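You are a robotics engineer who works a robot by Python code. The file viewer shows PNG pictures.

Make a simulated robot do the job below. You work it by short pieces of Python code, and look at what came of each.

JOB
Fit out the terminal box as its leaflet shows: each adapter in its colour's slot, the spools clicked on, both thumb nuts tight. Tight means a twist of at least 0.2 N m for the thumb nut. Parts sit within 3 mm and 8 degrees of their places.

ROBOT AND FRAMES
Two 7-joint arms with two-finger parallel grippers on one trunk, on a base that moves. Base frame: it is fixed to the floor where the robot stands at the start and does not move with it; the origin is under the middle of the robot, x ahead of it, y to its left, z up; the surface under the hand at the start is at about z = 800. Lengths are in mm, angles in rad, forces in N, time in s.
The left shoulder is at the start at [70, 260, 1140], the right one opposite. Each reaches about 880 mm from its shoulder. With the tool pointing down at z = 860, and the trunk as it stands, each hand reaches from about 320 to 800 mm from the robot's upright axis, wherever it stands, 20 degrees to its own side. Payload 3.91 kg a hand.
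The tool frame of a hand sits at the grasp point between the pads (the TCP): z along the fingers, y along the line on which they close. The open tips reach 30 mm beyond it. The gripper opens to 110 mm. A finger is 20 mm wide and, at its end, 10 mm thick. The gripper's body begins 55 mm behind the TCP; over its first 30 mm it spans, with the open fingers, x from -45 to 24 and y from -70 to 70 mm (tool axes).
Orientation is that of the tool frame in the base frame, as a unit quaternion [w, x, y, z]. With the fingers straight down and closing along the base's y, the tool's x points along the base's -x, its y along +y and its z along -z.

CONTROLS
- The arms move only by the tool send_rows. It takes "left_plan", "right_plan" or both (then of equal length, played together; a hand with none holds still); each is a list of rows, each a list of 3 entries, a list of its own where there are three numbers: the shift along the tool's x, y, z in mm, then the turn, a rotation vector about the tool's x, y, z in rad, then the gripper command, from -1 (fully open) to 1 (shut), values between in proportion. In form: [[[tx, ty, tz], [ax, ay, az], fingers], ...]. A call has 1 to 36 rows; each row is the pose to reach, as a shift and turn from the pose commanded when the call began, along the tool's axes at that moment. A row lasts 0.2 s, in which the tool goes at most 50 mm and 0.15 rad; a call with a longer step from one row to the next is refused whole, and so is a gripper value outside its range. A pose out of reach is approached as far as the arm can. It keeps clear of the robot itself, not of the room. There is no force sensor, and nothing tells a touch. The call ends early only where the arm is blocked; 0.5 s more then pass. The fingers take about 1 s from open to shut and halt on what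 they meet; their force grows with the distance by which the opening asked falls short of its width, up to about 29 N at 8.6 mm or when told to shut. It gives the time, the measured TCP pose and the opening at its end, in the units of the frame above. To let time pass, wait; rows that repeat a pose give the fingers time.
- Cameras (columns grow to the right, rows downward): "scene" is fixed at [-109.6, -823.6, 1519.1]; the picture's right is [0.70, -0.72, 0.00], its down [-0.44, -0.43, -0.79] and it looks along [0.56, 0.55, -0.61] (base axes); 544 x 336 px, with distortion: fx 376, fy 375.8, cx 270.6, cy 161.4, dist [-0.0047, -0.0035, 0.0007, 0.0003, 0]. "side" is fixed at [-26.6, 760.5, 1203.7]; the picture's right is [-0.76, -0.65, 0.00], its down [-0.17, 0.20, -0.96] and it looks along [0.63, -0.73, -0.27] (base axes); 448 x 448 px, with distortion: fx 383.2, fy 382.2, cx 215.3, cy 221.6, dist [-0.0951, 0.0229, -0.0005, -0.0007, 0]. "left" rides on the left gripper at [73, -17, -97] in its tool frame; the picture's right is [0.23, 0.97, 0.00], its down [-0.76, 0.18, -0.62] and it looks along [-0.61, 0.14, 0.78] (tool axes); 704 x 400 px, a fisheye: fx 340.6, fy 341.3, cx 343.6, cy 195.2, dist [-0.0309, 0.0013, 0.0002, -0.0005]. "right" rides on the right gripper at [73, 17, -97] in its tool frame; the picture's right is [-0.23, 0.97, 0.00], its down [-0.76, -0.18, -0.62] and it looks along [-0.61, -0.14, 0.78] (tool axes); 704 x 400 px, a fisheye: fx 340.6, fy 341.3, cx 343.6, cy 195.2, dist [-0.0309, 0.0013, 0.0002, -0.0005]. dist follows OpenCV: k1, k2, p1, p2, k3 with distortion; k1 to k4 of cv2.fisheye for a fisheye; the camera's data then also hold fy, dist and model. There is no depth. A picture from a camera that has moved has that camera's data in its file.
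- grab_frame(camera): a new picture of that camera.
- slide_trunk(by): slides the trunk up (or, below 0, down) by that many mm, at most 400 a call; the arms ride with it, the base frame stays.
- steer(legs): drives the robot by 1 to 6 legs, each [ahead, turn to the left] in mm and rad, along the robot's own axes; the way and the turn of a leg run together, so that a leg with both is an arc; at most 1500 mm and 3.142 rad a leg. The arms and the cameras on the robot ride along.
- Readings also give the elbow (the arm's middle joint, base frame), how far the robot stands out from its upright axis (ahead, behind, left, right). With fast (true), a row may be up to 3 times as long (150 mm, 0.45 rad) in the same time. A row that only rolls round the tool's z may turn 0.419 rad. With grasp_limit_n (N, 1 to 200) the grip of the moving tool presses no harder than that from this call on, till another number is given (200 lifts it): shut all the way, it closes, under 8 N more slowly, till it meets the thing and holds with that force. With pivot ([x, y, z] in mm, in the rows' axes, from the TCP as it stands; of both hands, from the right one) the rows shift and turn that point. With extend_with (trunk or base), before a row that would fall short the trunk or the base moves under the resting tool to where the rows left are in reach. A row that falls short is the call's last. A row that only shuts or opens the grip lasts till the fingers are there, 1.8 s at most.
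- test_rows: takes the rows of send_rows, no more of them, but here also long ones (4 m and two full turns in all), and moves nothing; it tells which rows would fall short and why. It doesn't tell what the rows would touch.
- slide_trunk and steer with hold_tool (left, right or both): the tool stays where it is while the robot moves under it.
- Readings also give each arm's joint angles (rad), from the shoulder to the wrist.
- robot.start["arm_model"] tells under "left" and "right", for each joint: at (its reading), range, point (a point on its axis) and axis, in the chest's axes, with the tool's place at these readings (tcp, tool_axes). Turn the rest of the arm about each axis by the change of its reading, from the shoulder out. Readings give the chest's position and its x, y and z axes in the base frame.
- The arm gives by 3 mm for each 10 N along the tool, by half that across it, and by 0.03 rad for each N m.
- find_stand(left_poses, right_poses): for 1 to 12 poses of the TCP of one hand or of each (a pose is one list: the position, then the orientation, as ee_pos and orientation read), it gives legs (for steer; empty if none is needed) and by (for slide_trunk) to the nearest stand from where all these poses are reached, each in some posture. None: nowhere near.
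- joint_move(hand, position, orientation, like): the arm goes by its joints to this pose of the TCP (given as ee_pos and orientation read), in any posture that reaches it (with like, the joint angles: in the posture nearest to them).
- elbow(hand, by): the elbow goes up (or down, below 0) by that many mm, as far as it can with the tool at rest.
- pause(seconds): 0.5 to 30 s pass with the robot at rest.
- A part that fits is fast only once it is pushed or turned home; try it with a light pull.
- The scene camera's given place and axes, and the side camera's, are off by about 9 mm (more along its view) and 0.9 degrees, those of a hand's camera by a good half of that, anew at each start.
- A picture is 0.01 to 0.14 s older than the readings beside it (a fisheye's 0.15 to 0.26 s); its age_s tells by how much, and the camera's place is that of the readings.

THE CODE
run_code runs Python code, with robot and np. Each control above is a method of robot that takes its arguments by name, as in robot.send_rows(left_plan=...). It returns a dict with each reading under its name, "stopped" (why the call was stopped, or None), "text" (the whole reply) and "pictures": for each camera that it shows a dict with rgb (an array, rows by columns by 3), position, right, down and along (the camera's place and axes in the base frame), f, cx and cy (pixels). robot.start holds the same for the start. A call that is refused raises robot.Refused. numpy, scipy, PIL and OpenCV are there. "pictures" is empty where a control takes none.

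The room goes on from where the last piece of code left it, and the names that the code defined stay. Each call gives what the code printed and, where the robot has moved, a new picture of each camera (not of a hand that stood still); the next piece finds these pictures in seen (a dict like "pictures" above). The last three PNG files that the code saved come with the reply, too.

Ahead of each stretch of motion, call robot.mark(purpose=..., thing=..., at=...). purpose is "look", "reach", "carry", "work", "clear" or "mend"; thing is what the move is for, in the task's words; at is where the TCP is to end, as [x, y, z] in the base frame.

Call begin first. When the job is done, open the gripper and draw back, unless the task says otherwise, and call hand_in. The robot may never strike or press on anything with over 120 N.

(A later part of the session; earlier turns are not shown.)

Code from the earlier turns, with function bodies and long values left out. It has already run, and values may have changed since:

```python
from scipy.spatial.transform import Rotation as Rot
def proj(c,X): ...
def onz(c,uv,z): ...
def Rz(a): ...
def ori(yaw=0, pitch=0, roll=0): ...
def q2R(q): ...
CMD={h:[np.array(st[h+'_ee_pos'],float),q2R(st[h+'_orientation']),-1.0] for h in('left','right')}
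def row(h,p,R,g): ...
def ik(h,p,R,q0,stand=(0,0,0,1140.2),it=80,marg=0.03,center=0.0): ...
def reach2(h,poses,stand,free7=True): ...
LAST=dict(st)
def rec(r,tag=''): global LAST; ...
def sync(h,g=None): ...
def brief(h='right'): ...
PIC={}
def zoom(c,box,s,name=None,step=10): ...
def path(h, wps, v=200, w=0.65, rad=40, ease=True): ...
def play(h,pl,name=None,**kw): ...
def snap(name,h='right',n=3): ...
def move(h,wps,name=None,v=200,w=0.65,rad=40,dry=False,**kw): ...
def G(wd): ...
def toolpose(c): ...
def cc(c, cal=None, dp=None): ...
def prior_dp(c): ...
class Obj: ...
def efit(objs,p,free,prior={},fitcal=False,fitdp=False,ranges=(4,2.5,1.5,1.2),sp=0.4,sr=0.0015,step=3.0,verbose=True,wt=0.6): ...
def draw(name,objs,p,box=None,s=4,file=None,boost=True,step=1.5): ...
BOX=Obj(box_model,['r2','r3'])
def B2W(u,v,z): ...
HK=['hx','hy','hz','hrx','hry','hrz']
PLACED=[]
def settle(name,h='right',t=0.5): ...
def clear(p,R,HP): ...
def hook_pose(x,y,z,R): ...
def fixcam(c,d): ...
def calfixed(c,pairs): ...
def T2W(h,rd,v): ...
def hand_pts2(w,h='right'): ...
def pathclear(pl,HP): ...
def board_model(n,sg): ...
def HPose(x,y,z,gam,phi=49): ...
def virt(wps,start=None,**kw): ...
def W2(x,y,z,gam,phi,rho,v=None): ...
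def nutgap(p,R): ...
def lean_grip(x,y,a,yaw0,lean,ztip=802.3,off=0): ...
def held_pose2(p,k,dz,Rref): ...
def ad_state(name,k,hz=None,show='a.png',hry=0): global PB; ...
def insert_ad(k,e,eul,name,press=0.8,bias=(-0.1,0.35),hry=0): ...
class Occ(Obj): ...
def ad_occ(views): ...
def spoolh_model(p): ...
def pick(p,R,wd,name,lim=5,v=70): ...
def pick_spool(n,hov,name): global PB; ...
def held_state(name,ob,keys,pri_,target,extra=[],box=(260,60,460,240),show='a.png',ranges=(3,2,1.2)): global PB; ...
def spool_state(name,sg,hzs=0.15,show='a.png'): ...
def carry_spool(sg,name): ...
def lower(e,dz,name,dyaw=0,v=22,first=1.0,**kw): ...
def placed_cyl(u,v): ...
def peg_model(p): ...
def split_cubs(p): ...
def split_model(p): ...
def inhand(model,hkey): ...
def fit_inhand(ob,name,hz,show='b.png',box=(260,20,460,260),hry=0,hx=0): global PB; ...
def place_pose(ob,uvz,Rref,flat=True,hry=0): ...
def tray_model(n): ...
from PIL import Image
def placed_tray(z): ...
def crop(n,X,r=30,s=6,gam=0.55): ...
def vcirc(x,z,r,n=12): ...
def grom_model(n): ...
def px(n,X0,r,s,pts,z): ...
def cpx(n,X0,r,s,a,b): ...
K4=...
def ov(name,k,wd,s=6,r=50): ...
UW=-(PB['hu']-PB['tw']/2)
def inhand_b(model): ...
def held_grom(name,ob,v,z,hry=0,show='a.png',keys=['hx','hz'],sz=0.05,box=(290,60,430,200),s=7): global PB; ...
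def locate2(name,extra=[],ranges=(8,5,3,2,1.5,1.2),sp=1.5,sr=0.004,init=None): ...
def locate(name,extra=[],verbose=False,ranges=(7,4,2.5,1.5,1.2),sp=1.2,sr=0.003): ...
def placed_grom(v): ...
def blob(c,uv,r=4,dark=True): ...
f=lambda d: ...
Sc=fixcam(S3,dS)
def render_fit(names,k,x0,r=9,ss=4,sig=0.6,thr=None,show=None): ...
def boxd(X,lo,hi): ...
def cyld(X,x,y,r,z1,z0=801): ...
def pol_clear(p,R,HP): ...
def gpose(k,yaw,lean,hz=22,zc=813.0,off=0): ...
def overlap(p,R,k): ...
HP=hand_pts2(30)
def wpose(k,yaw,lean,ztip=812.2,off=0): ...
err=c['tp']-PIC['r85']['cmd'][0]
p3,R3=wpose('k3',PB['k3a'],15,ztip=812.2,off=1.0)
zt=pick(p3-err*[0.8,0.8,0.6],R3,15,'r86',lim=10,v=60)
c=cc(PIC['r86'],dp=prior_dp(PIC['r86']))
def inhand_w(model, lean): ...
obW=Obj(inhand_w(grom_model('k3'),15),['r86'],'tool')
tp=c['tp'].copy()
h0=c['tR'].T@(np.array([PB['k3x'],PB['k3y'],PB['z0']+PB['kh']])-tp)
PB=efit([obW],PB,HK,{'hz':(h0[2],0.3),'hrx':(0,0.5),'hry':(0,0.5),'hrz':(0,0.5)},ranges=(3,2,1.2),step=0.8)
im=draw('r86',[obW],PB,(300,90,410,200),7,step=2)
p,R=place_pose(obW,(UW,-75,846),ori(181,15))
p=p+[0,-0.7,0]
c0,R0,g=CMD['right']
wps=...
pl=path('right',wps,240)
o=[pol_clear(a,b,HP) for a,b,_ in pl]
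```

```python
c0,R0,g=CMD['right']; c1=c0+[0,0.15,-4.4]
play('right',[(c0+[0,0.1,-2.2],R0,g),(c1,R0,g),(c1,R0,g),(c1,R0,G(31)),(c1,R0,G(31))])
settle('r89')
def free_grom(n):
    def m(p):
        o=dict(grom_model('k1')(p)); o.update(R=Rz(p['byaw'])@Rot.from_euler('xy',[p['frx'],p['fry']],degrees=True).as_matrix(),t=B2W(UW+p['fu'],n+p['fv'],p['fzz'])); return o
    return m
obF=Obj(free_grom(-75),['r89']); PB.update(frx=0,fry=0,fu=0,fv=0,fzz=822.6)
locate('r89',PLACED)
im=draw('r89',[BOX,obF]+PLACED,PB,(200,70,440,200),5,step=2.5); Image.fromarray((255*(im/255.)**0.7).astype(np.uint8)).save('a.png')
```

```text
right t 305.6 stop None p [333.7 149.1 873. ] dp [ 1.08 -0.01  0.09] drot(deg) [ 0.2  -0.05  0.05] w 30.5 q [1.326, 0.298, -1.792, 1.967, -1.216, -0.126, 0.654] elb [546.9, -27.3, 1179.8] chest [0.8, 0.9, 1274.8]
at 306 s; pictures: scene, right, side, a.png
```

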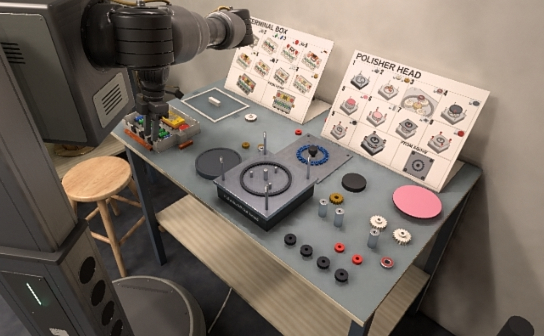

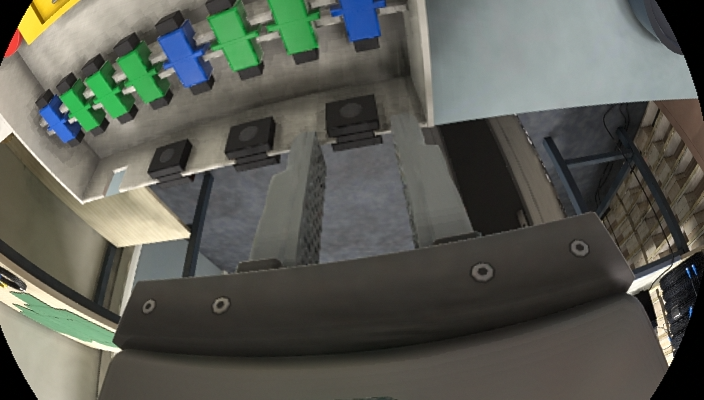

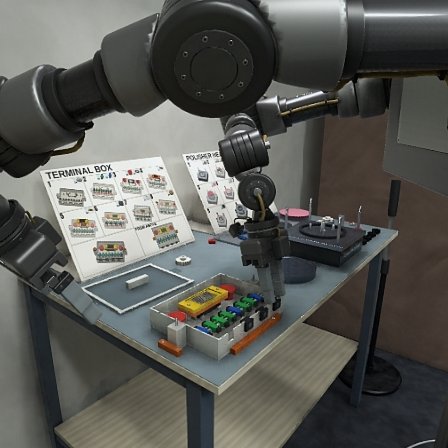

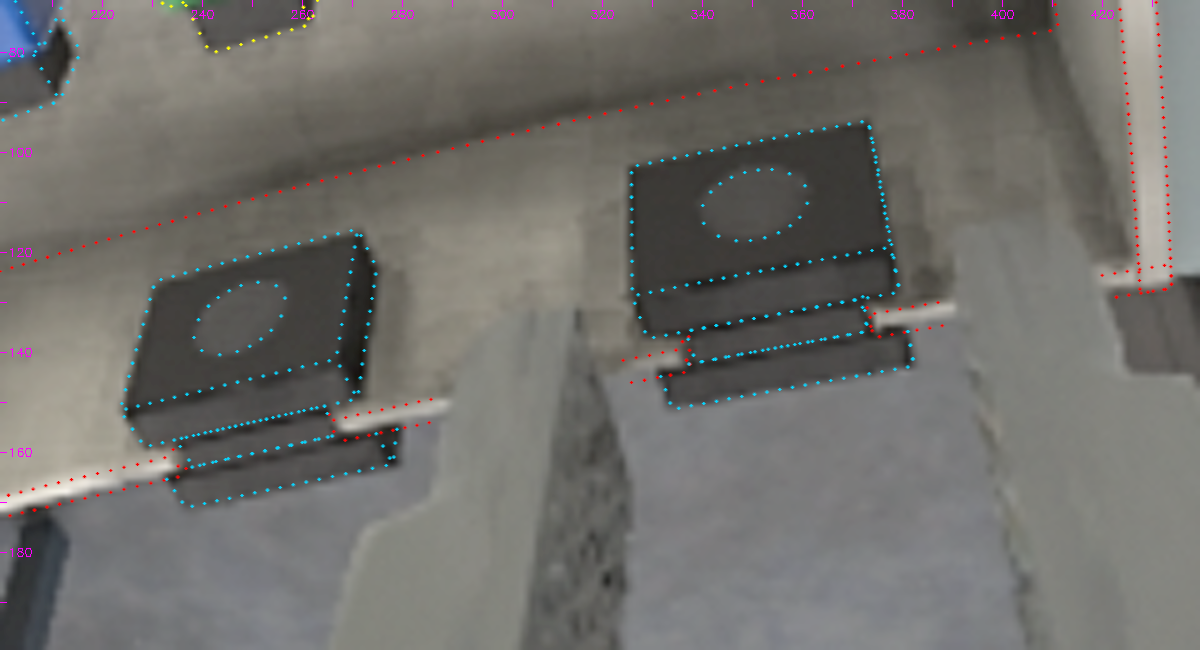

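```python
PLACED.append(Obj(placed_grom(-75),[]))
for n in['r74b','r65','l4','d0c','r73']:
    c=cc(PIC[n]); u,v=proj(c,np.array([[840,363,810.]]))[0].astype(int); g=c['rgb'][v-14:v+15,u-14:u+15].mean(2); print(n,np.percentile(g,[2,10,20,40,60,90]).round())
for a0 in(-10,10):
    x4=render_fit(['r74b','r65','l4','d0c'],'k4',(840,363,a0),r={'r74b':15,'r65':15,'l4':12,'d0c':9},thr={'r74b':110,'r65':110,'l4':90,'d0c':70},show='a.png')
```

```text
r74b [ 30.  41.  48. 113. 145. 230.]
r65 [ 31.  43.  51. 119. 154. 250.]
l4 [ 19.  36.  51. 109. 120. 145.]
d0c [ 21.  45.  82.  99. 114. 136.]
r73 [ 27.  37.  44. 107. 132. 171.]
[837.42 361.89   5.68  -0.53  -0.91  -1.13  -1.12   3.49  -2.13  -1.83   4.16] rms 6.63
[837.32 361.88   5.89  -0.49  -0.92  -1.17  -1.23   3.62  -2.1   -1.95   4.25] rms 6.63
at 306 s; pictures: a.png
```

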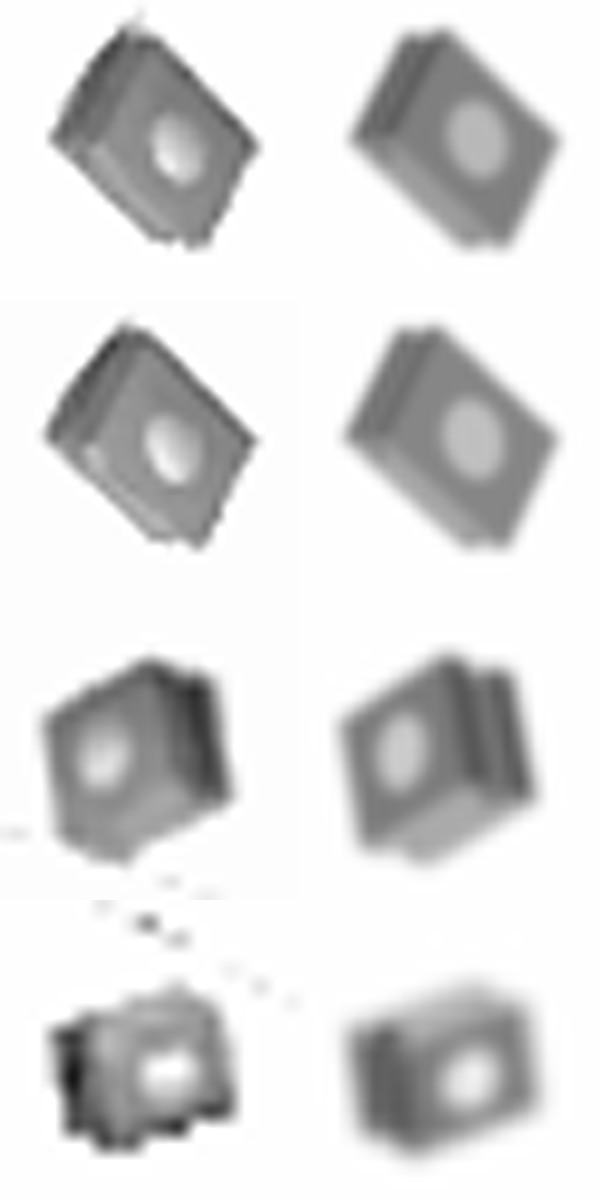

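```python
PB.update(k4x=838,k4y=362,k4a=3)
def vpose(x,y,ztop,yaw,lean,d=10):
    # lower corner of the fingertip over the groove, d below the grommet's top
    R=ori(yaw,lean); cs=[R@np.array([s*10,0,30.]) for s in(1,-1)]; cn=min(cs,key=lambda a:a[2]); return np.array([x,y,ztop-d])-cn,R
HP=hand_pts2(30)
for lean in(-35,-40,-45,-50):
    p,R=vpose(838,362,819.3,183,lean); o=clear(p,R,HP); print(lean,p.round(),{k:round(float(v),1) for k,v in sorted(o.items(),key=lambda a:a[1])[:4]})
n4=B2W(UW,75,0)
def poses(lean):
    p,R=vpose(838,362,819.3,183,lean)
    return [(p,R),vpose(n4[0],n4[1],853,181,lean),vpose(n4[0],n4[1],853,1,lean),(np.array([660,235,845.]),ori(91)),(np.array([408,226,885.]),ori(91)),(np.array([544,-60,835.]),ori(91)),(np.array([410,104,880.]),ori(91)),(np.array([405,348,880.]),ori(91))]
print('pick, place181, place1, lid, lidplace, nut, studR, studL')
for hd,d in[(36,0),(36,70),(36,100),(36,130),(45,40),(45,70),(55,0),(55,30),(62,0)]:
    for cz in(1180,1272,1380):
        a=np.radians((36+hd)/2); st_=(d*np.cos(a),d*np.sin(a),hd,cz); mg,Q,pts=reach2('right',poses(-45),st_); print(hd,d,cz,mg.round(2),Q[:3,6].round(2),Q[0,3].round(2))
```

```text
-35 [829. 362. 840.] {'bodyL': 2.5, 'fingL': 5.5, 'camL': 15.0, 'bodyT': 49.6}
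-40 [826. 361. 839.] {'fingL': 6.1, 'bodyL': 8.1, 'camL': 27.1, 'bodyT': 42.3}
-45 [824. 361. 838.] {'fingL': 6.0, 'bodyL': 13.2, 'bodyT': 34.8, 'camL': 38.6}
-50 [821. 361. 836.] {'fingL': 6.0, 'bodyL': 17.8, 'bodyT': 26.9, 'camL': 49.3}
pick, place181, place1, lid, lidplace, nut, studR, studL
36 0 1180 [-1.   -1.    0.46  0.23  0.33  0.22  0.27  0.22] [-0.2   1.17 -2.73] 0.06
36 0 1272 [-1.   -1.    0.38  0.3   0.31  0.31  0.3   0.2 ] [ 0.02  1.04 -2.89] 0.5
36 0 1380 [-1.    0.18  0.19 -1.    0.31  0.47  0.31  0.11] [ 0.03 -0.86 -2.97] 0.46
36 70 1180 [ 0.41 -1.    0.55  0.27  0.34  0.14  0.03  0.25] [-1.32  1.34 -2.54] 0.48
36 70 1272 [-1.   -1.    0.5   0.3   0.31  0.3   0.2   0.24] [-1.8   1.22 -2.74] 0.46
36 70 1380 [-1.    0.04  0.38  0.38  0.29  0.5   0.29  0.23] [-1.64 -0.75 -3.03] 0.46
36 100 1180 [ 0.46 -1.    0.55  0.28  0.33  0.05 -1.    0.25] [-0.7   1.41 -2.47] 0.65
36 100 1272 [ 0.39 -1.    0.53  0.31  0.31  0.27  0.11  0.24] [-1.41  1.28 -2.68] 0.45
36 100 1380 [-1.   -1.    0.44  0.38  0.29  0.52  0.27  0.25] [-1.6   0.23  3.28] 0.06
36 130 1180 [ 0.39 -1.    0.56  0.29  0.23 -1.   -1.    0.24] [-0.46  1.47 -2.4 ] 0.86
36 130 1272 [ 0.47 -1.    0.53  0.31  0.3   0.2   0.03  0.23] [-0.76  1.34 -2.62] 0.66
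36 130 1380 [-1.   -1.    0.48  0.38  0.27  0.53  0.25  0.25] [-1.56  0.3  -2.93] 0.06
45 40 1180 [ 0.45 -1.    0.55  0.26  0.32  0.14 -1.    0.32] [-0.85  1.48 -2.52] 0.48
45 40 1272 [-1.   -1.    0.54  0.31  0.31  0.35  0.15  0.3 ] [-1.81  1.39 -2.72] 0.12
45 40 1380 [-1.   -1.    0.55  0.4   0.31  0.61  0.3   0.3 ] [-1.64  1.15 -2.98] 0.06
45 70 1180 [ 0.49 -1.    0.56  0.27  0.25  0.05 -1.    0.33] [-0.57  1.55 -2.46] 0.76
45 70 1272 [ 0.46 -1.    0.55  0.31  0.3   0.27  0.06  0.31] [-0.89  1.46 -2.66] 0.49
45 70 1380 [-1.   -1.    0.56  0.41  0.3   0.59  0.28  0.3 ] [-1.6   1.23 -2.93] 0.06
55 0 1180 [ 0.49 -1.    0.54  0.24  0.29  0.16 -1.    0.3 ] [-0.75  1.6  -2.54] 0.53
55 0 1272 [-1.   -1.    0.55  0.31  0.29  0.37  0.13  0.31] [-1.83  1.54 -2.73] 0.18
55 0 1380 [-1.   -1.    0.59  0.43  0.33  0.66  0.32  0.33] [-1.66  1.36 -2.96] 0.06
55 30 1180 [ 0.48 -1.    0.55  0.24  0.21  0.09 -1.    0.31] [-0.54  1.68 -2.47] 0.81
55 30 1272 [ 0.5  -1.    0.56  0.32  0.29  0.3   0.04  0.31] [-0.75  1.62 -2.67] 0.53
55 30 1380 [-1.   -1.    0.6   0.44  0.32  0.6   0.31  0.33] [-1.62  1.44 -2.91] 0.11
62 0 1180 [ 0.5  -1.    0.54  0.22  0.19  0.13 -1.    0.29] [-0.55  1.78 -2.5 ] 0.81
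62 0 1272 [ 0.48 -1.    0.58  0.32  0.27  0.33  0.04  0.3 ] [-0.74  1.72 -2.69] 0.51
62 0 1380 [-1.   -1.    0.63  0.46  0.33  0.62  0.35  0.34] [-1.63  1.53 -2.91] 0.46
at 306 s; pictures: none, as the robot has not moved
```

```python
print('stool seat',onz(Sc,(97,180),560),onz(Sc,(97,180),650),'legs',onz(Sc,(124,276),0),onz(Sc,(140,232),0))
print('base rim',[onz(Sc,uv,zz).round() for uv,zz in(((203,320),200),((150,279),200))])
print(LAST['left_elbow'],LAST['robot x, y, heading'])
def simpath(start,wps,st_,q0,v=240):
    keepc=CMD['right']; CMD['right']=list(start); pl=path('right',wps,v); CMD['right']=keepc
    q=np.array(q0); out=[]
    for p,R,g in pl:
        q,e1,e2=ik('right',p,R,q,st_,it=40,center=0.1); out.append(np.r_[q,e1,e2])
    return pl,np.array(out)
a=np.radians(42); st2=(80*np.cos(a),80*np.sin(a),47.9,1272)
p4,R4=vpose(838,362,819.3,183,-45); hov4=p4-R4[:,2]*36
pl,Q=simpath((np.array([472,273,950.]),ori(187,-10),0),[((700,350,935),ori(183,-40),0),(p4-R4[:,2]*70,R4,0),(hov4,R4,0),(p4,R4,0)],st2,[1.4,0.2,-1.9,1.7,-1.2,-0.1,0.5])
print(Q[::2].round(2)); print(Q[-1].round(2))
pp,Rp=vpose(n4[0],n4[1],864,361.1,-45)
pl,Q=simpath((p4,R4,0),[(p4-R4[:,2]*90,R4,0),((660,340,940),ori(215,-35),0),((520,310,940),ori(290,-30),0),((380,300,925),ori(355,-42),0),(pp,Rp,0)],st2,Q[-1,:7])
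print(Q[::2].round(2)); print(Q[-1].round(2),len(pl))
```

```text
stool seat [205.13 448.84 560.  ] [175.81 329.9  650.  ] legs [160.41 426.53   0.  ] [355.83 617.87   0.  ]
base rim [array([ 237., -123.,  200.]), array([193., 173., 200.])]
[196.7, 487.1, 1262.6] [1.4, 2.5, 0.628]
[[ 1.76  0.26 -2.11  2.05 -1.23 -0.2   0.9   0.    0.  ]
 [ 1.74  0.25 -2.18  1.83 -1.27 -0.29  0.75  0.    0.  ]
 [ 1.66  0.26 -2.16  1.54 -1.31 -0.44  0.54  0.    0.  ]
 [ 1.45  0.32 -1.94  1.19 -1.26 -0.7   0.16  0.    0.  ]
 [ 1.23  0.34 -1.64  0.84 -0.89 -0.86 -0.46  0.    0.  ]]
[ 1.17  0.32 -1.56  0.72 -0.75 -0.85 -0.66  0.    0.  ]
[[ 1.15  0.37 -1.44  0.89 -0.85 -0.99 -0.63  0.    0.  ]
 [ 1.03  0.42 -1.04  1.22 -1.25 -1.29 -0.53  0.    0.  ]
 [ 1.27  0.52 -1.48  1.5  -1.34 -0.93 -0.24  0.    0.  ]
 [ 1.46  0.58 -1.77  1.74 -1.18 -0.73 -0.27  0.    0.  ]
 [ 1.43  0.66 -1.73  1.86 -1.07 -0.71 -0.56  0.    0.  ]
 [ 1.36  0.73 -1.64  1.93 -1.   -0.65 -0.86  0.    0.  ]
 [ 1.31  0.77 -1.58  1.98 -0.96 -0.55 -1.13  0.    0.  ]
 [ 1.29  0.79 -1.54  2.   -0.95 -0.43 -1.37  0.    0.  ]
 [ 1.29  0.78 -1.55  2.   -0.95 -0.29 -1.57  0.    0.  ]
 [ 1.28  0.77 -1.55  1.99 -0.92 -0.15 -1.79  0.    0.  ]
 [ 1.27  0.73 -1.57  1.96 -0.91 -0.01 -2.    0.    0.  ]
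 [ 1.29  0.67 -1.62  1.91 -0.91  0.13 -2.19  0.    0.  ]
 [ 1.33  0.59 -1.7   1.86 -0.89  0.26 -2.37  0.    0.  ]
 [ 1.33  0.46 -1.81  1.79 -0.85  0.35 -2.53  0.    0.  ]]
[ 1.3   0.41 -1.85  1.75 -0.81  0.36 -2.57  0.    0.  ] 28
at 306 s; pictures: none, as the robot has not moved
```

```python
robot.mark(purpose='reach',thing='grommet',at=[float(a) for a in p4])
c0,R0,g=CMD['right']
move('right',[(c0+[0,0,30],R0,g,130),((450,135,950),ori(175,-10),g)],v=220)
r=rec(robot.steer(legs=[[80,0.21]])); print(r['text'][:300]); print(LAST['robot x, y, heading'],LAST['chest position'])
sync('right'); sync('left'); print(CMD['right'][0],CMD['left'][0])
```

```text
right t 307.8 stop None p [450.9 135.2 949.9] dp [ 0.9  0.2 -0.1] drot(deg) [-0.01  0.01 -0.18] w 30.5 q [1.731, 0.264, -2.042, 2.087, -1.26, -0.173, 0.932] elb [551.8, -7.9, 1315.1] chest [1.2, 0.5, 1272.2]
clock: 309.7
left_ee_pos: [361.4, 671.2, 976.9]
left_orientation: [0.215, 0.605, 0.748, -0.169]
left_width: 110.0
left_joint angles: [1.614, 0.101, -2.55, 0.572, -0.67, 1.347, 0.346]
left_elbow: [152.5, 573.7, 1263.4]
right_ee_pos: [471.0, 277.3, 950.4]
right_orientation: [-0.006, 0.994, 0.06, 0.087
[58.0, 50.7, 0.835] [58.8, 52.0, 1271.1]
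[471.  277.3 950.4] [361.4 671.2 976.9]
at 310 s; pictures: scene, right, left, side
```

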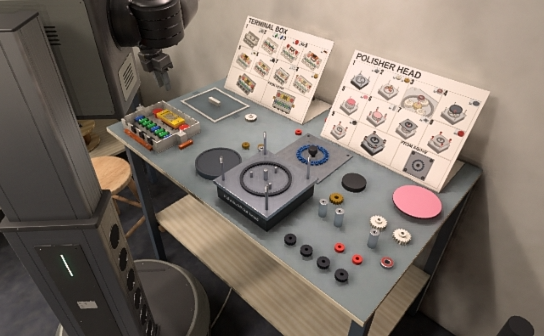

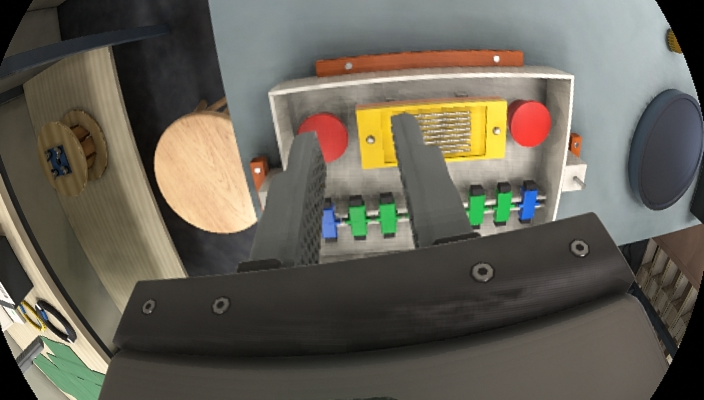

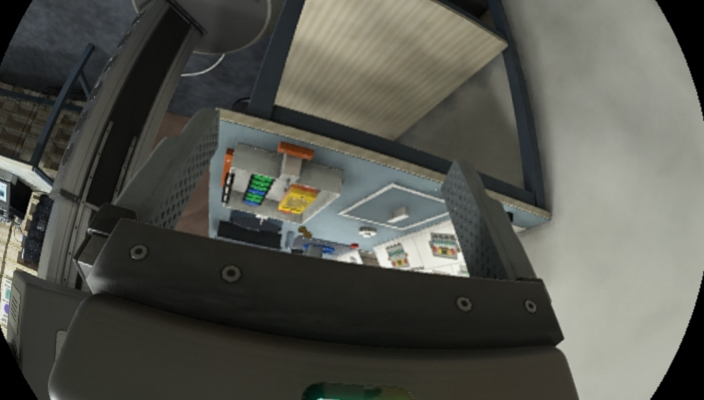

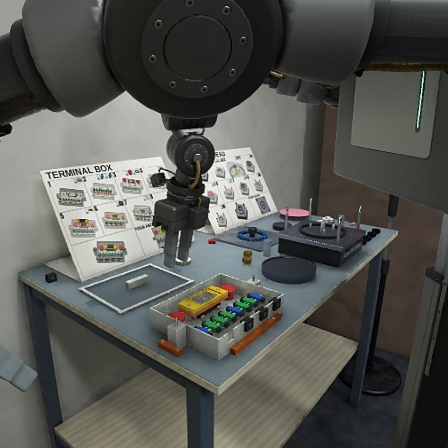

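```python
snap('r90'); c=locate('r90',PLACED,verbose=True,ranges=(7,4,2.5,1.5,1.2),sp=2,sr=0.004)
dh=0.835-0.628; pc=Rz(np.degrees(dh))@(np.array([450,135,950.])-[0.5,1,0])+[58.4,51.3,0]; Rc=Rz(np.degrees(dh))@ori(175,-10)
print(c['tp'],toolpose(PIC['r90'])[0],LAST['right_ee_pos'],pc)
for Rr in(c['tR'],toolpose(PIC['r90'])[1],q2R(LAST['right_orientation'])): print(np.degrees(Rot.from_matrix(Rr@Rc.T).as_rotvec()))
draw('r90',[BOX]+PLACED,PB,(240,30,610,250),3,'a.png');
snap('d4','side',n=8); Image.fromarray(np.hstack([crop('d4',(838,362,812),20,12,0.6),crop('d0c',(838,362,812),20,12,0.6)])).save('b.png')
```

```text
r90 dp-prior [ 0.55  1.71 -2.06 -0.33  0.07 -0.1 ]
fit [('r90', 573, 0.24), ('r90', 71, 0.38), ('r90', 72, 0.31), ('r90', 34, 0.38), ('r90', 53, 0.26), ('r90', 39, 0.56), ('r90', 49, 0.38), ('r90', 58, 0.25), ('r90', 50, 0.22), ('r90', 81, 0.32), ('r90', 240, 0.27)]
[472.03 279.1  948.82] [471.94 277.47 951.37] [471.0, 277.3, 950.4] [470.76 274.82 950.  ]
[-0.25  0.13 -0.03]
[0.09 0.11 0.1 ]
[0.09 0.   0.06]
at 310 s; pictures: a.png, b.png
```

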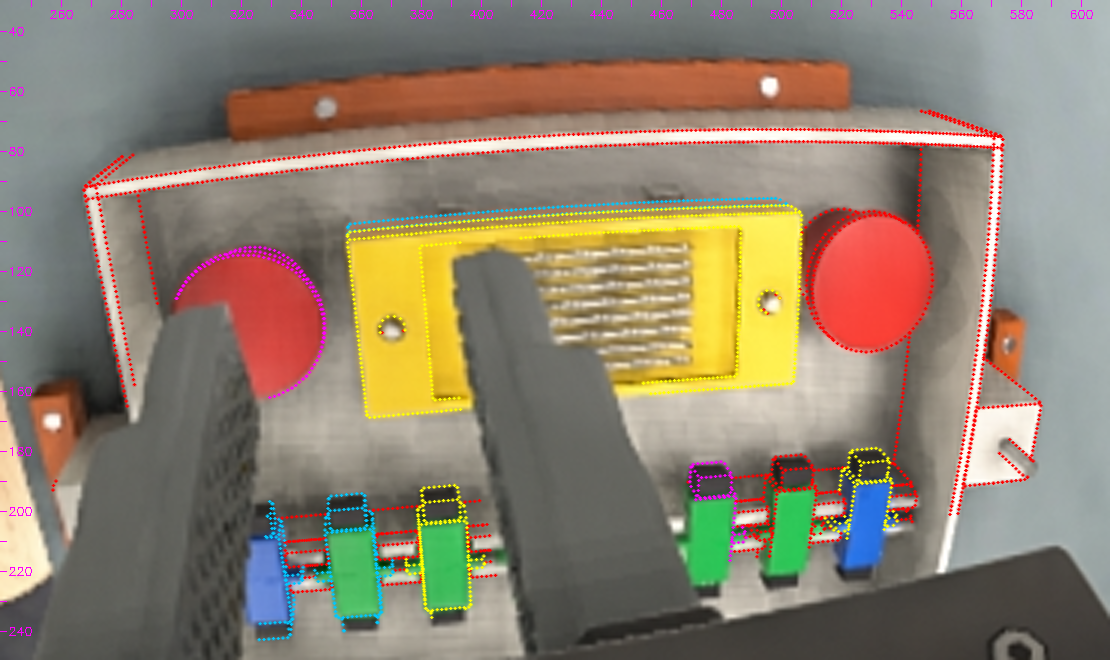

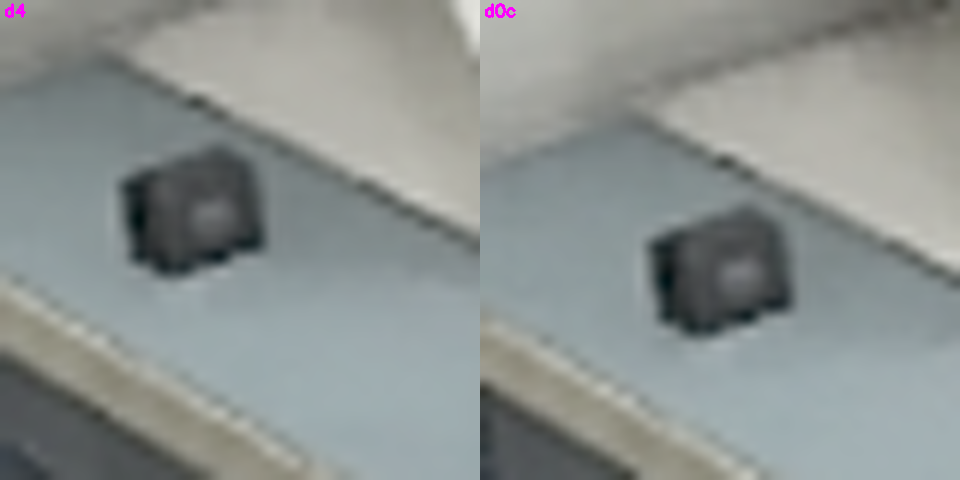

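```python
CMD['right']=[np.array([471.3,277.3,950.]),Rz(0.05)@Rc,G(30)]; stand=(58.4,51.3,47.85,1271.5)
hov4=p4-R4[:,2]*55+[0,2,0]; g=G(30)
wps=[((690,352,935),ori(183,-41),g),(p4-R4[:,2]*90+[0,2,0],R4,g),(hov4,R4,g,110)]
pl=path('right',wps,230); o=[clear(a,b,HP) for a,b,_ in pl]; print({k:round(float(min(a[k] for a in o)),1) for k in o[0] if min(a[k] for a in o)<40},len(pl))
move('right',wps,v=230)
settle('r91')
K4.views=['r91']
u,v=proj(cc(PIC['r91']),np.array([[PB['k4x'],PB['k4y'],811]]))[0].astype(int)
im=draw('r91',[K4],PB,(u-55,v-55,u+55,v+55),7,step=2); Image.fromarray((255*(im/255.)**0.6).astype(np.uint8)).save('a.png')
```

```text
{'fingL': 14.1} 10
right t 312.1 stop None p [786.5 361.9 875.1] dp [ 1.46  0.68 -1.38] drot(deg) [0.06 0.33 0.13] w 30.5 q [1.436, 0.25, -2.145, 0.972, -1.018, -0.569, 0.045] elb [599.1, 158.4, 1204.7] chest [60.7, 52.5, 1271.2]
at 313 s; pictures: scene, right, side, a.png
```

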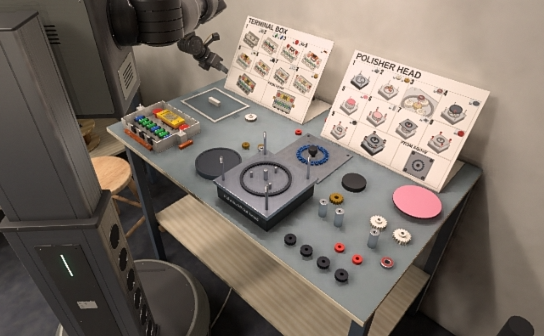

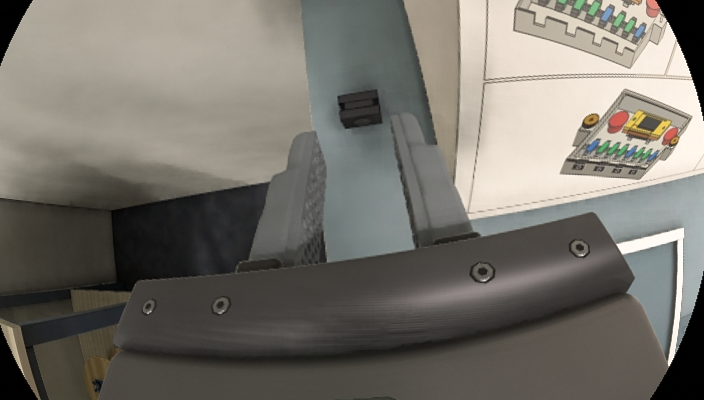

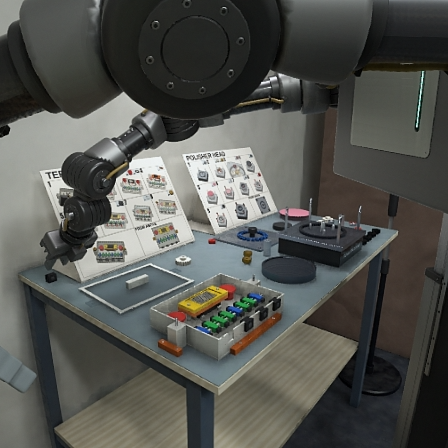

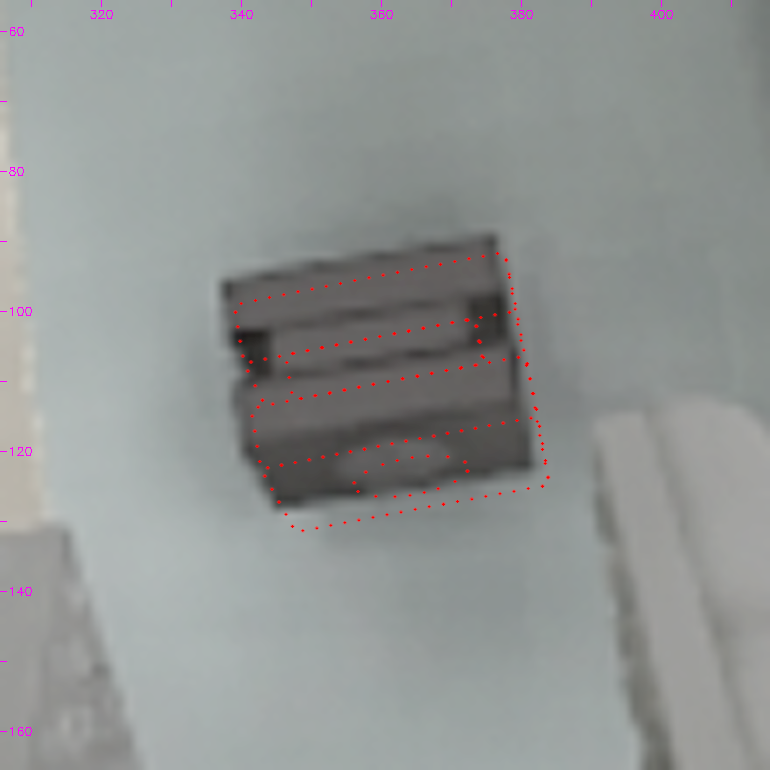

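```python
PB.update(k4x=839.8,k4y=363,k4a=1.5)
PB=efit([K4],PB,['k4x','k4y','k4a'],ranges=(3,2,1.2),step=0.8)
c=cc(PIC['r91']); err=c['tp']-PIC['r91']['cmd'][0]; print(err,np.degrees(Rot.from_matrix(c['tR']@CMD['right'][1].T).as_rotvec()))
im=draw('r91',[K4],PB,(320,70,400,150),7,step=2); Image.fromarray((255*(im/255.)**0.6).astype(np.uint8)).save('a.png')
zoom(PIC['r91'],(390,0,704,240),4,'b.png')
print(onz(c,(468,217),802),onz(c,(405,10),801),onz(c,(432,135),801))
p4,R4=vpose(PB['k4x'],PB['k4y'],819.25,180+PB['k4a'],-45,d=10.5)
o=[clear(p4-R4[:,2]*s,R4,HP) for s in(0,10,20,30)]; print(p4,{k:round(float(min(a[k] for a in o)),1) for k in o[0] if min(a[k] for a in o)<40})
```

```text
k4x=839.40(0.04) k4y=363.04(0.04) k4a=1.25(0.27)
fit [('r91', 501, 0.44)]
[ 1.66  0.66 -0.27] [0.07 0.27 0.25]
[769.9  308.22 802.  ] [913.74 323.89 801.  ] [820.65 322.79 801.  ]
[825.26 362.73 837.03] {'bodyL': 13.4, 'bodyT': 34.2, 'camL': 38.1, 'fingL': 8.3}
at 313 s; pictures: a.png, b.png
```

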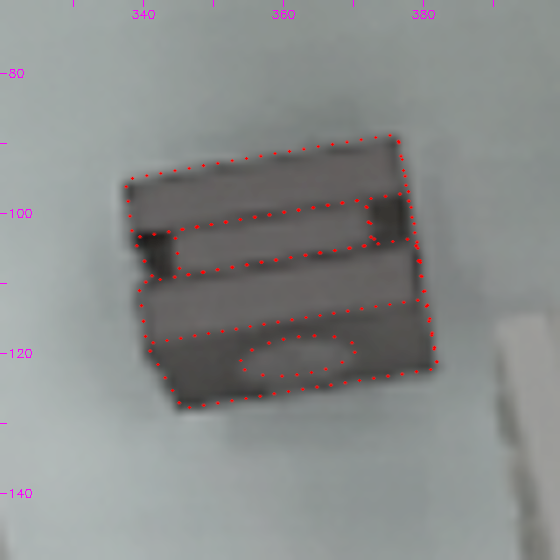

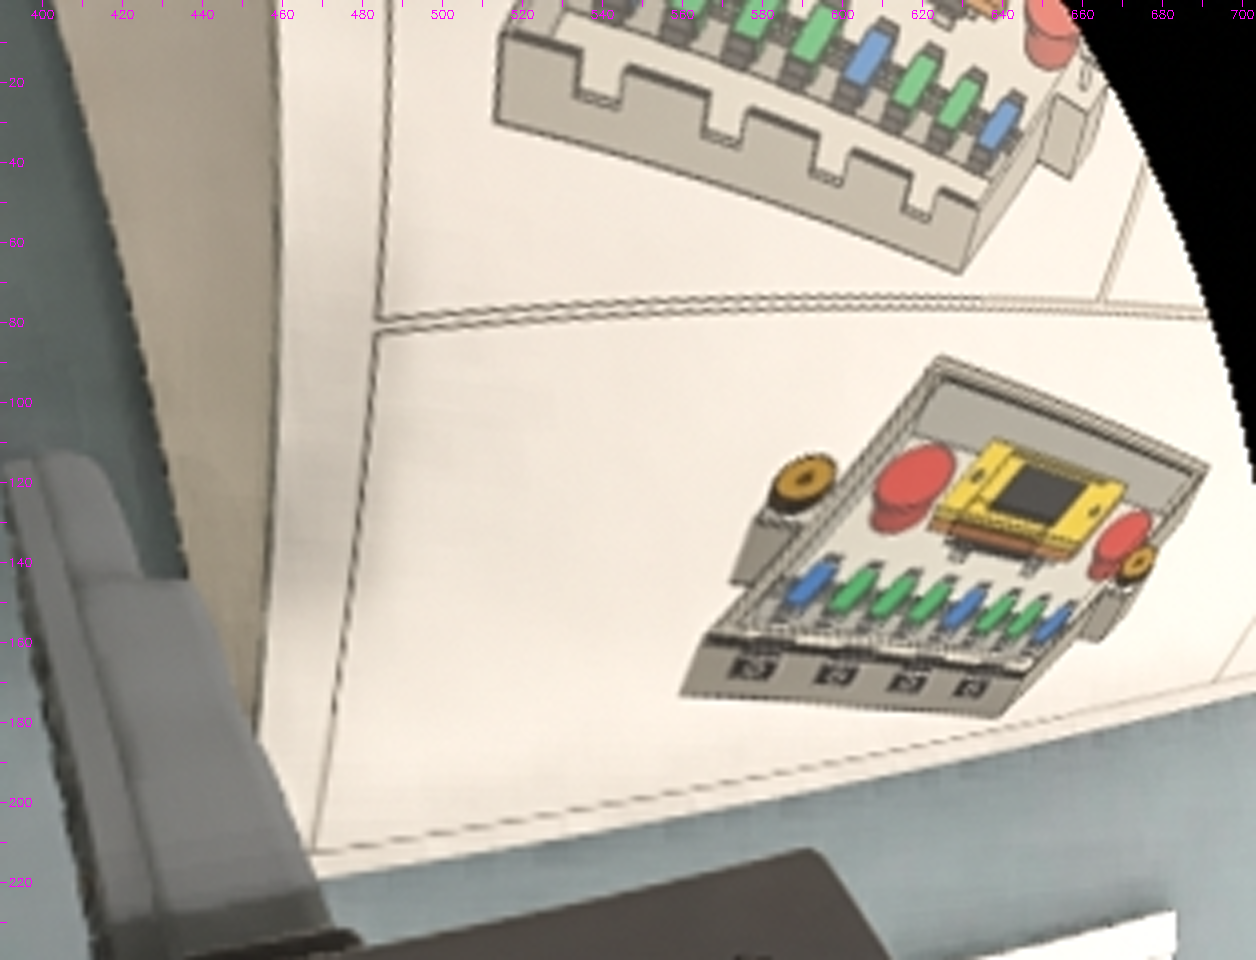

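```python
R4c=Rz(-0.2)@R4
zt=pick(p4-err*[0.85,0.85,0.5],R4c,15,'r92',lim=10,v=75)
c=cc(PIC['r92'],dp=prior_dp(PIC['r92'])); print(zt,c['tp'],p4,np.degrees(Rot.from_matrix(c['tR']@R4.T).as_rotvec()))
obV=Obj(inhand_w(grom_model('k4'),-45),['r92'],'tool')
tp=c['tp'].copy(); tp[2]=zt
h0=c['tR'].T@(np.array([PB['k4x'],PB['k4y'],PB['z0']+PB['kh']])-tp); print(h0)
PB.update(hx=h0[0],hy=0.2,hz=h0[2],hrx=0,hry=0,hrz=0)
PB=efit([obV],PB,HK,{'hz':(h0[2],0.4),'hx':(h0[0],0.4),'hrx':(0,0.5),'hry':(0,0.5),'hrz':(0,0.5)},ranges=(3,2,1.2),step=0.8)
im=draw('r92',[obV],PB,(300,90,410,200),7,step=2); Image.fromarray((255*(im/255.)**0.6).astype(np.uint8)).save('a.png')
```

```text
right t 315.3 stop None p [825.3 361.  836.4] dp [ 1.45 -1.17 -0.77] drot(deg) [-0.02  0.18  0.19] w 22.5 q [1.311, 0.166, -2.178, 0.6, -0.859, -0.429, -0.133] elb [567.5, 175.0, 1160.4] chest [60.3, 52.6, 1271.2]
836.804217109068 [824.73 361.48 836.64] [825.26 362.73 837.03] [-0.05  0.18 -0.01]
[-1.94 -1.25 22.82]
hx=-2.06(0.17) hy=-0.13(0.10) hz=22.45(0.27) hrx=0.03(0.40) hry=-1.66(0.23) hrz=0.27(0.28)
fit [('r92', 440, 0.35)]
at 316 s; pictures: scene, right, side, a.png
```

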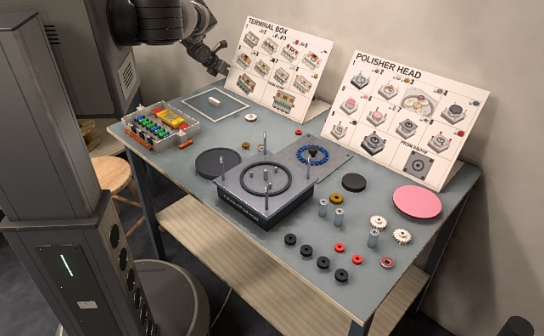

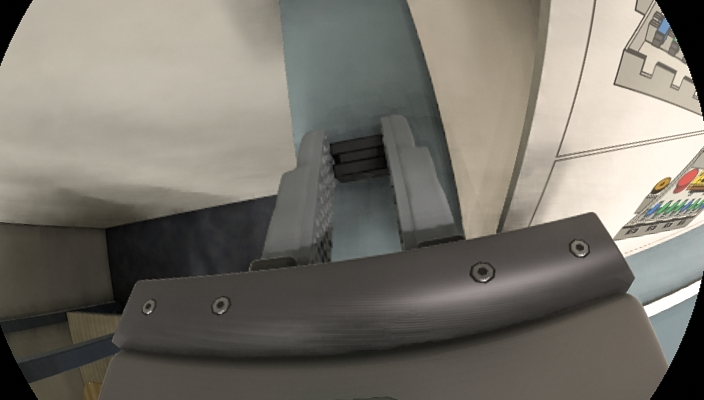

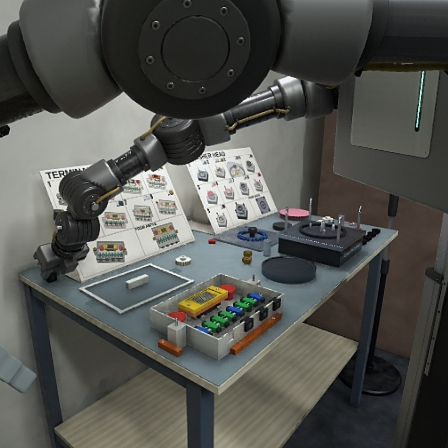

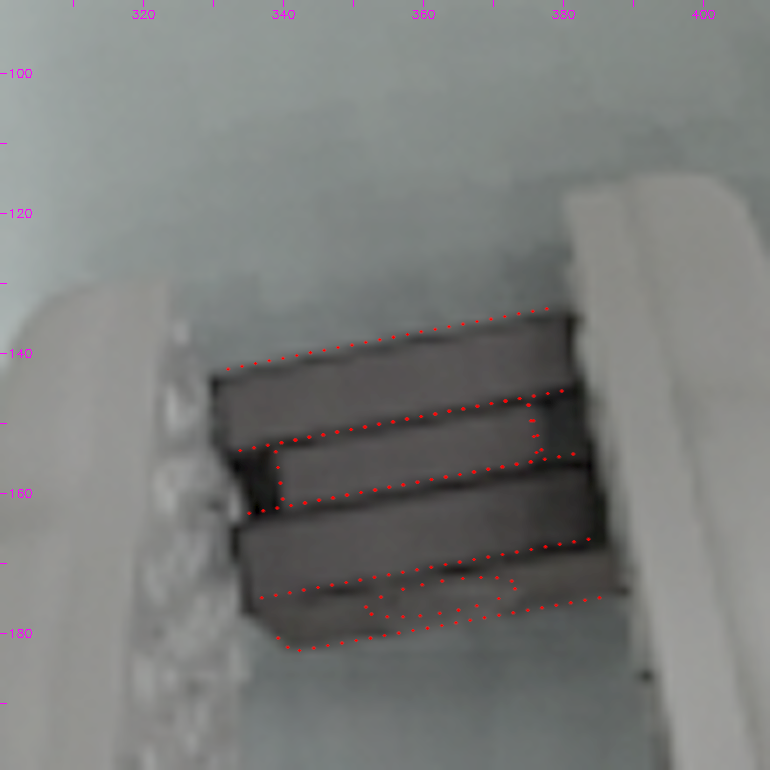

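```python
PB.update(hrx=0,hrz=0,hry=0,hy=0.2)
PB=efit([obV],PB,['hx','hz'],{'hz':(22.7,0.3),'hx':(-2,0.5)},ranges=(2,1.2),step=0.8)
p,R=place_pose(obV,(UW,75,846.5),ori(361,-45)); p=p+[-0.8,-0.6,0]; print(p)
robot.mark(purpose='carry',thing='grommet',at=[float(p[0]),float(p[1]),float(p[2]-12)])
c0,R0,g=CMD['right']
wps=[(c0+[-3,0,7],R0,g,50),(c0-R0[:,2]*90+[0,0,4],R0,g,130),((660,345,935),ori(212,-37),g),((520,315,935),ori(288,-33),g),((385,300,925),ori(352,-43),g),(p+[0,0,14],R,g,150),(p,R,g,80)]
pl=path('right',wps,240,w=0.7); o=[clear(a,b,HP) for a,b,_ in pl]; print({k:round(float(min(a[k] for a in o)),1) for k in o[0] if min(a[k] for a in o)<40},len(pl))
move('right',wps,v=240,w=0.7)
settle('r93')
e,eul=held_grom('r93',obV,75,846.5,keys=['hx','hz','hy'],sz=0.2,box=(280,90,440,230),s=6)
```

```text
hx=-2.16(0.15) hz=22.63(0.25)
fit [('r92', 415, 0.39)]
[336.28 298.94 882.23]
{'bodyL': 19.5, 'bodyT': 39.6, 'fingL': 7.9} 30
30 rows: right hand would fall short: row 29 (row 29: the arm can't take that pose from this posture; short by 16.0 mm and 4.59 rad; another posture of the arm reaches the last pose; with extend_with the robot looks for a place from which the rows are in reach)
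in hand [-2.16  0.19 22.61  0.    0.    0.  ] | off [517.6   51.85 -45.67] angles [ 0.11 -0.18  0.05] | tool-cmd [ 0.87 -0.74 -0.59]
at 316 s; pictures: scene, side, a.png
```

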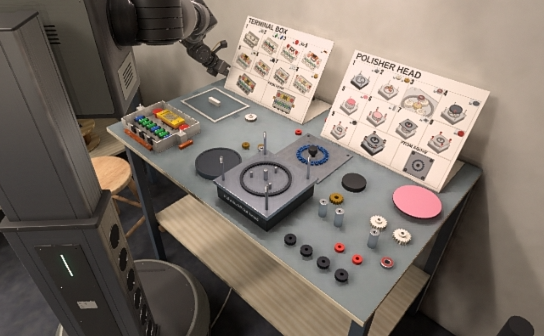

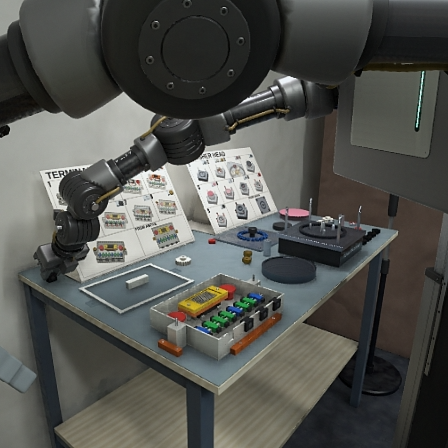

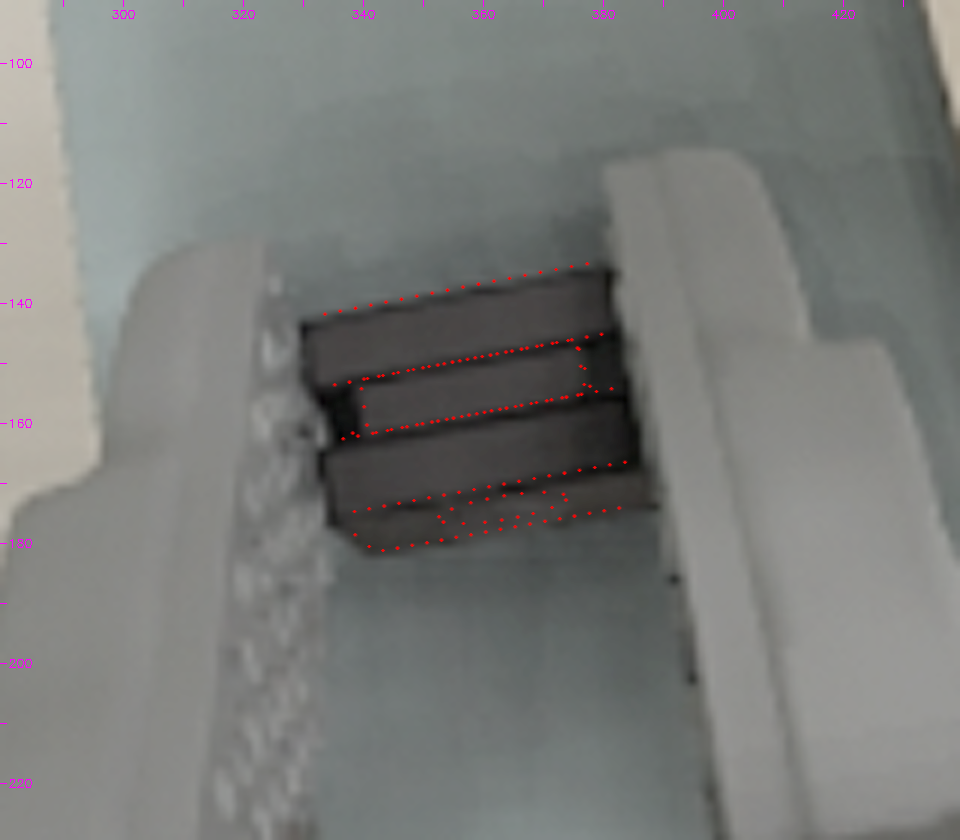

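```python
def rows(h,pl):
    out=[]; prev=np.zeros(3)
    for a in pl:
        r=row(h,*a); v=np.array(r[1]); n=np.linalg.norm(v)
        if n>1e-6:
            v=min([v*(1+k*2*np.pi/n) for k in(-2,-1,0,1)],key=lambda w:np.linalg.norm(w-prev))
        elif np.linalg.norm(prev)>4: v=prev/np.linalg.norm(prev)*2*np.pi
        prev=v; r[1]=[float(x) for x in v]; out.append(r)
    return out
def check(h,pl): return robot.test_rows(**{h+'_plan':rows(h,pl)})['text']
def play(h,pl,name=None,**kw):
    for i in range(0,len(pl),36):
        part=pl[i:i+36]
        r=rec(robot.send_rows(**{h+'_plan':rows(h,part)},**kw))
        CMD[h]=[np.array(part[-1][0],float),part[-1][1],part[-1][2]]
        if r['stopped']:
            print('STOPPED',r['text']); break
    brief(h)
    if name: snap(name,h)
    return r
pl=path('right',wps,240,w=0.7)
print([np.round(row('right',*a)[1],2).tolist() for a in pl[-4:]],[np.round(r[1],2).tolist() for r in rows('right',pl)[-4:]])
print(check('right',pl))
```

```text
[[2.09, -0.0, -2.16], [2.17, -0.0, -2.2], [-2.22, 0.0, 2.22], [-2.22, -0.0, 2.22]] [[2.09, -0.0, -2.16], [2.17, -0.0, -2.2], [2.22, -0.0, -2.22], [2.22, 0.0, -2.22]]
every row is in reach
at 316 s; pictures: scene, side
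```

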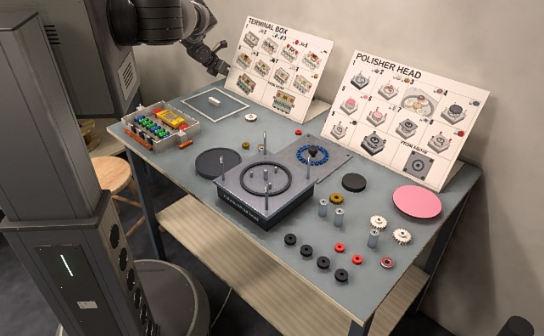

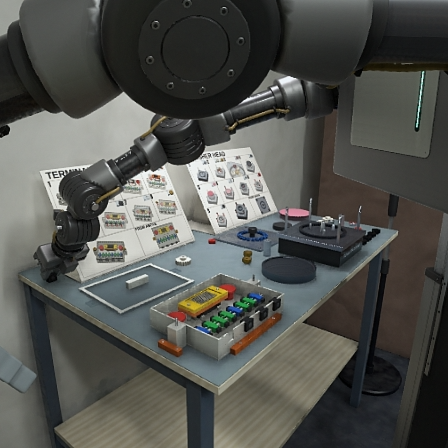

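```python
play('right',pl)
settle('r93')
e,eul=held_grom('r93',obV,75,846.5,keys=['hx','hz','hy'],sz=0.2,box=(280,90,440,230),s=6)
```

```text
right t 322.8 stop None p [336.  299.5 881.9] dp [-0.28  0.56 -0.33] drot(deg) [-0.12  0.03 -0.22] w 22.5 q [1.48, 0.337, -2.189, 1.77, -0.464, 0.426, -2.442] elb [616.8, 129.6, 1223.9] chest [58.0, 52.8, 1272.8]
in hand [-2.16  0.14 22.55  0.    0.    0.  ] | off [-0.57 -0.12 -0.55] angles [-0.3  -0.07 -0.43] | tool-cmd [ 0.12  0.71 -0.59]
at 323 s; pictures: scene, right, side, a.png
```

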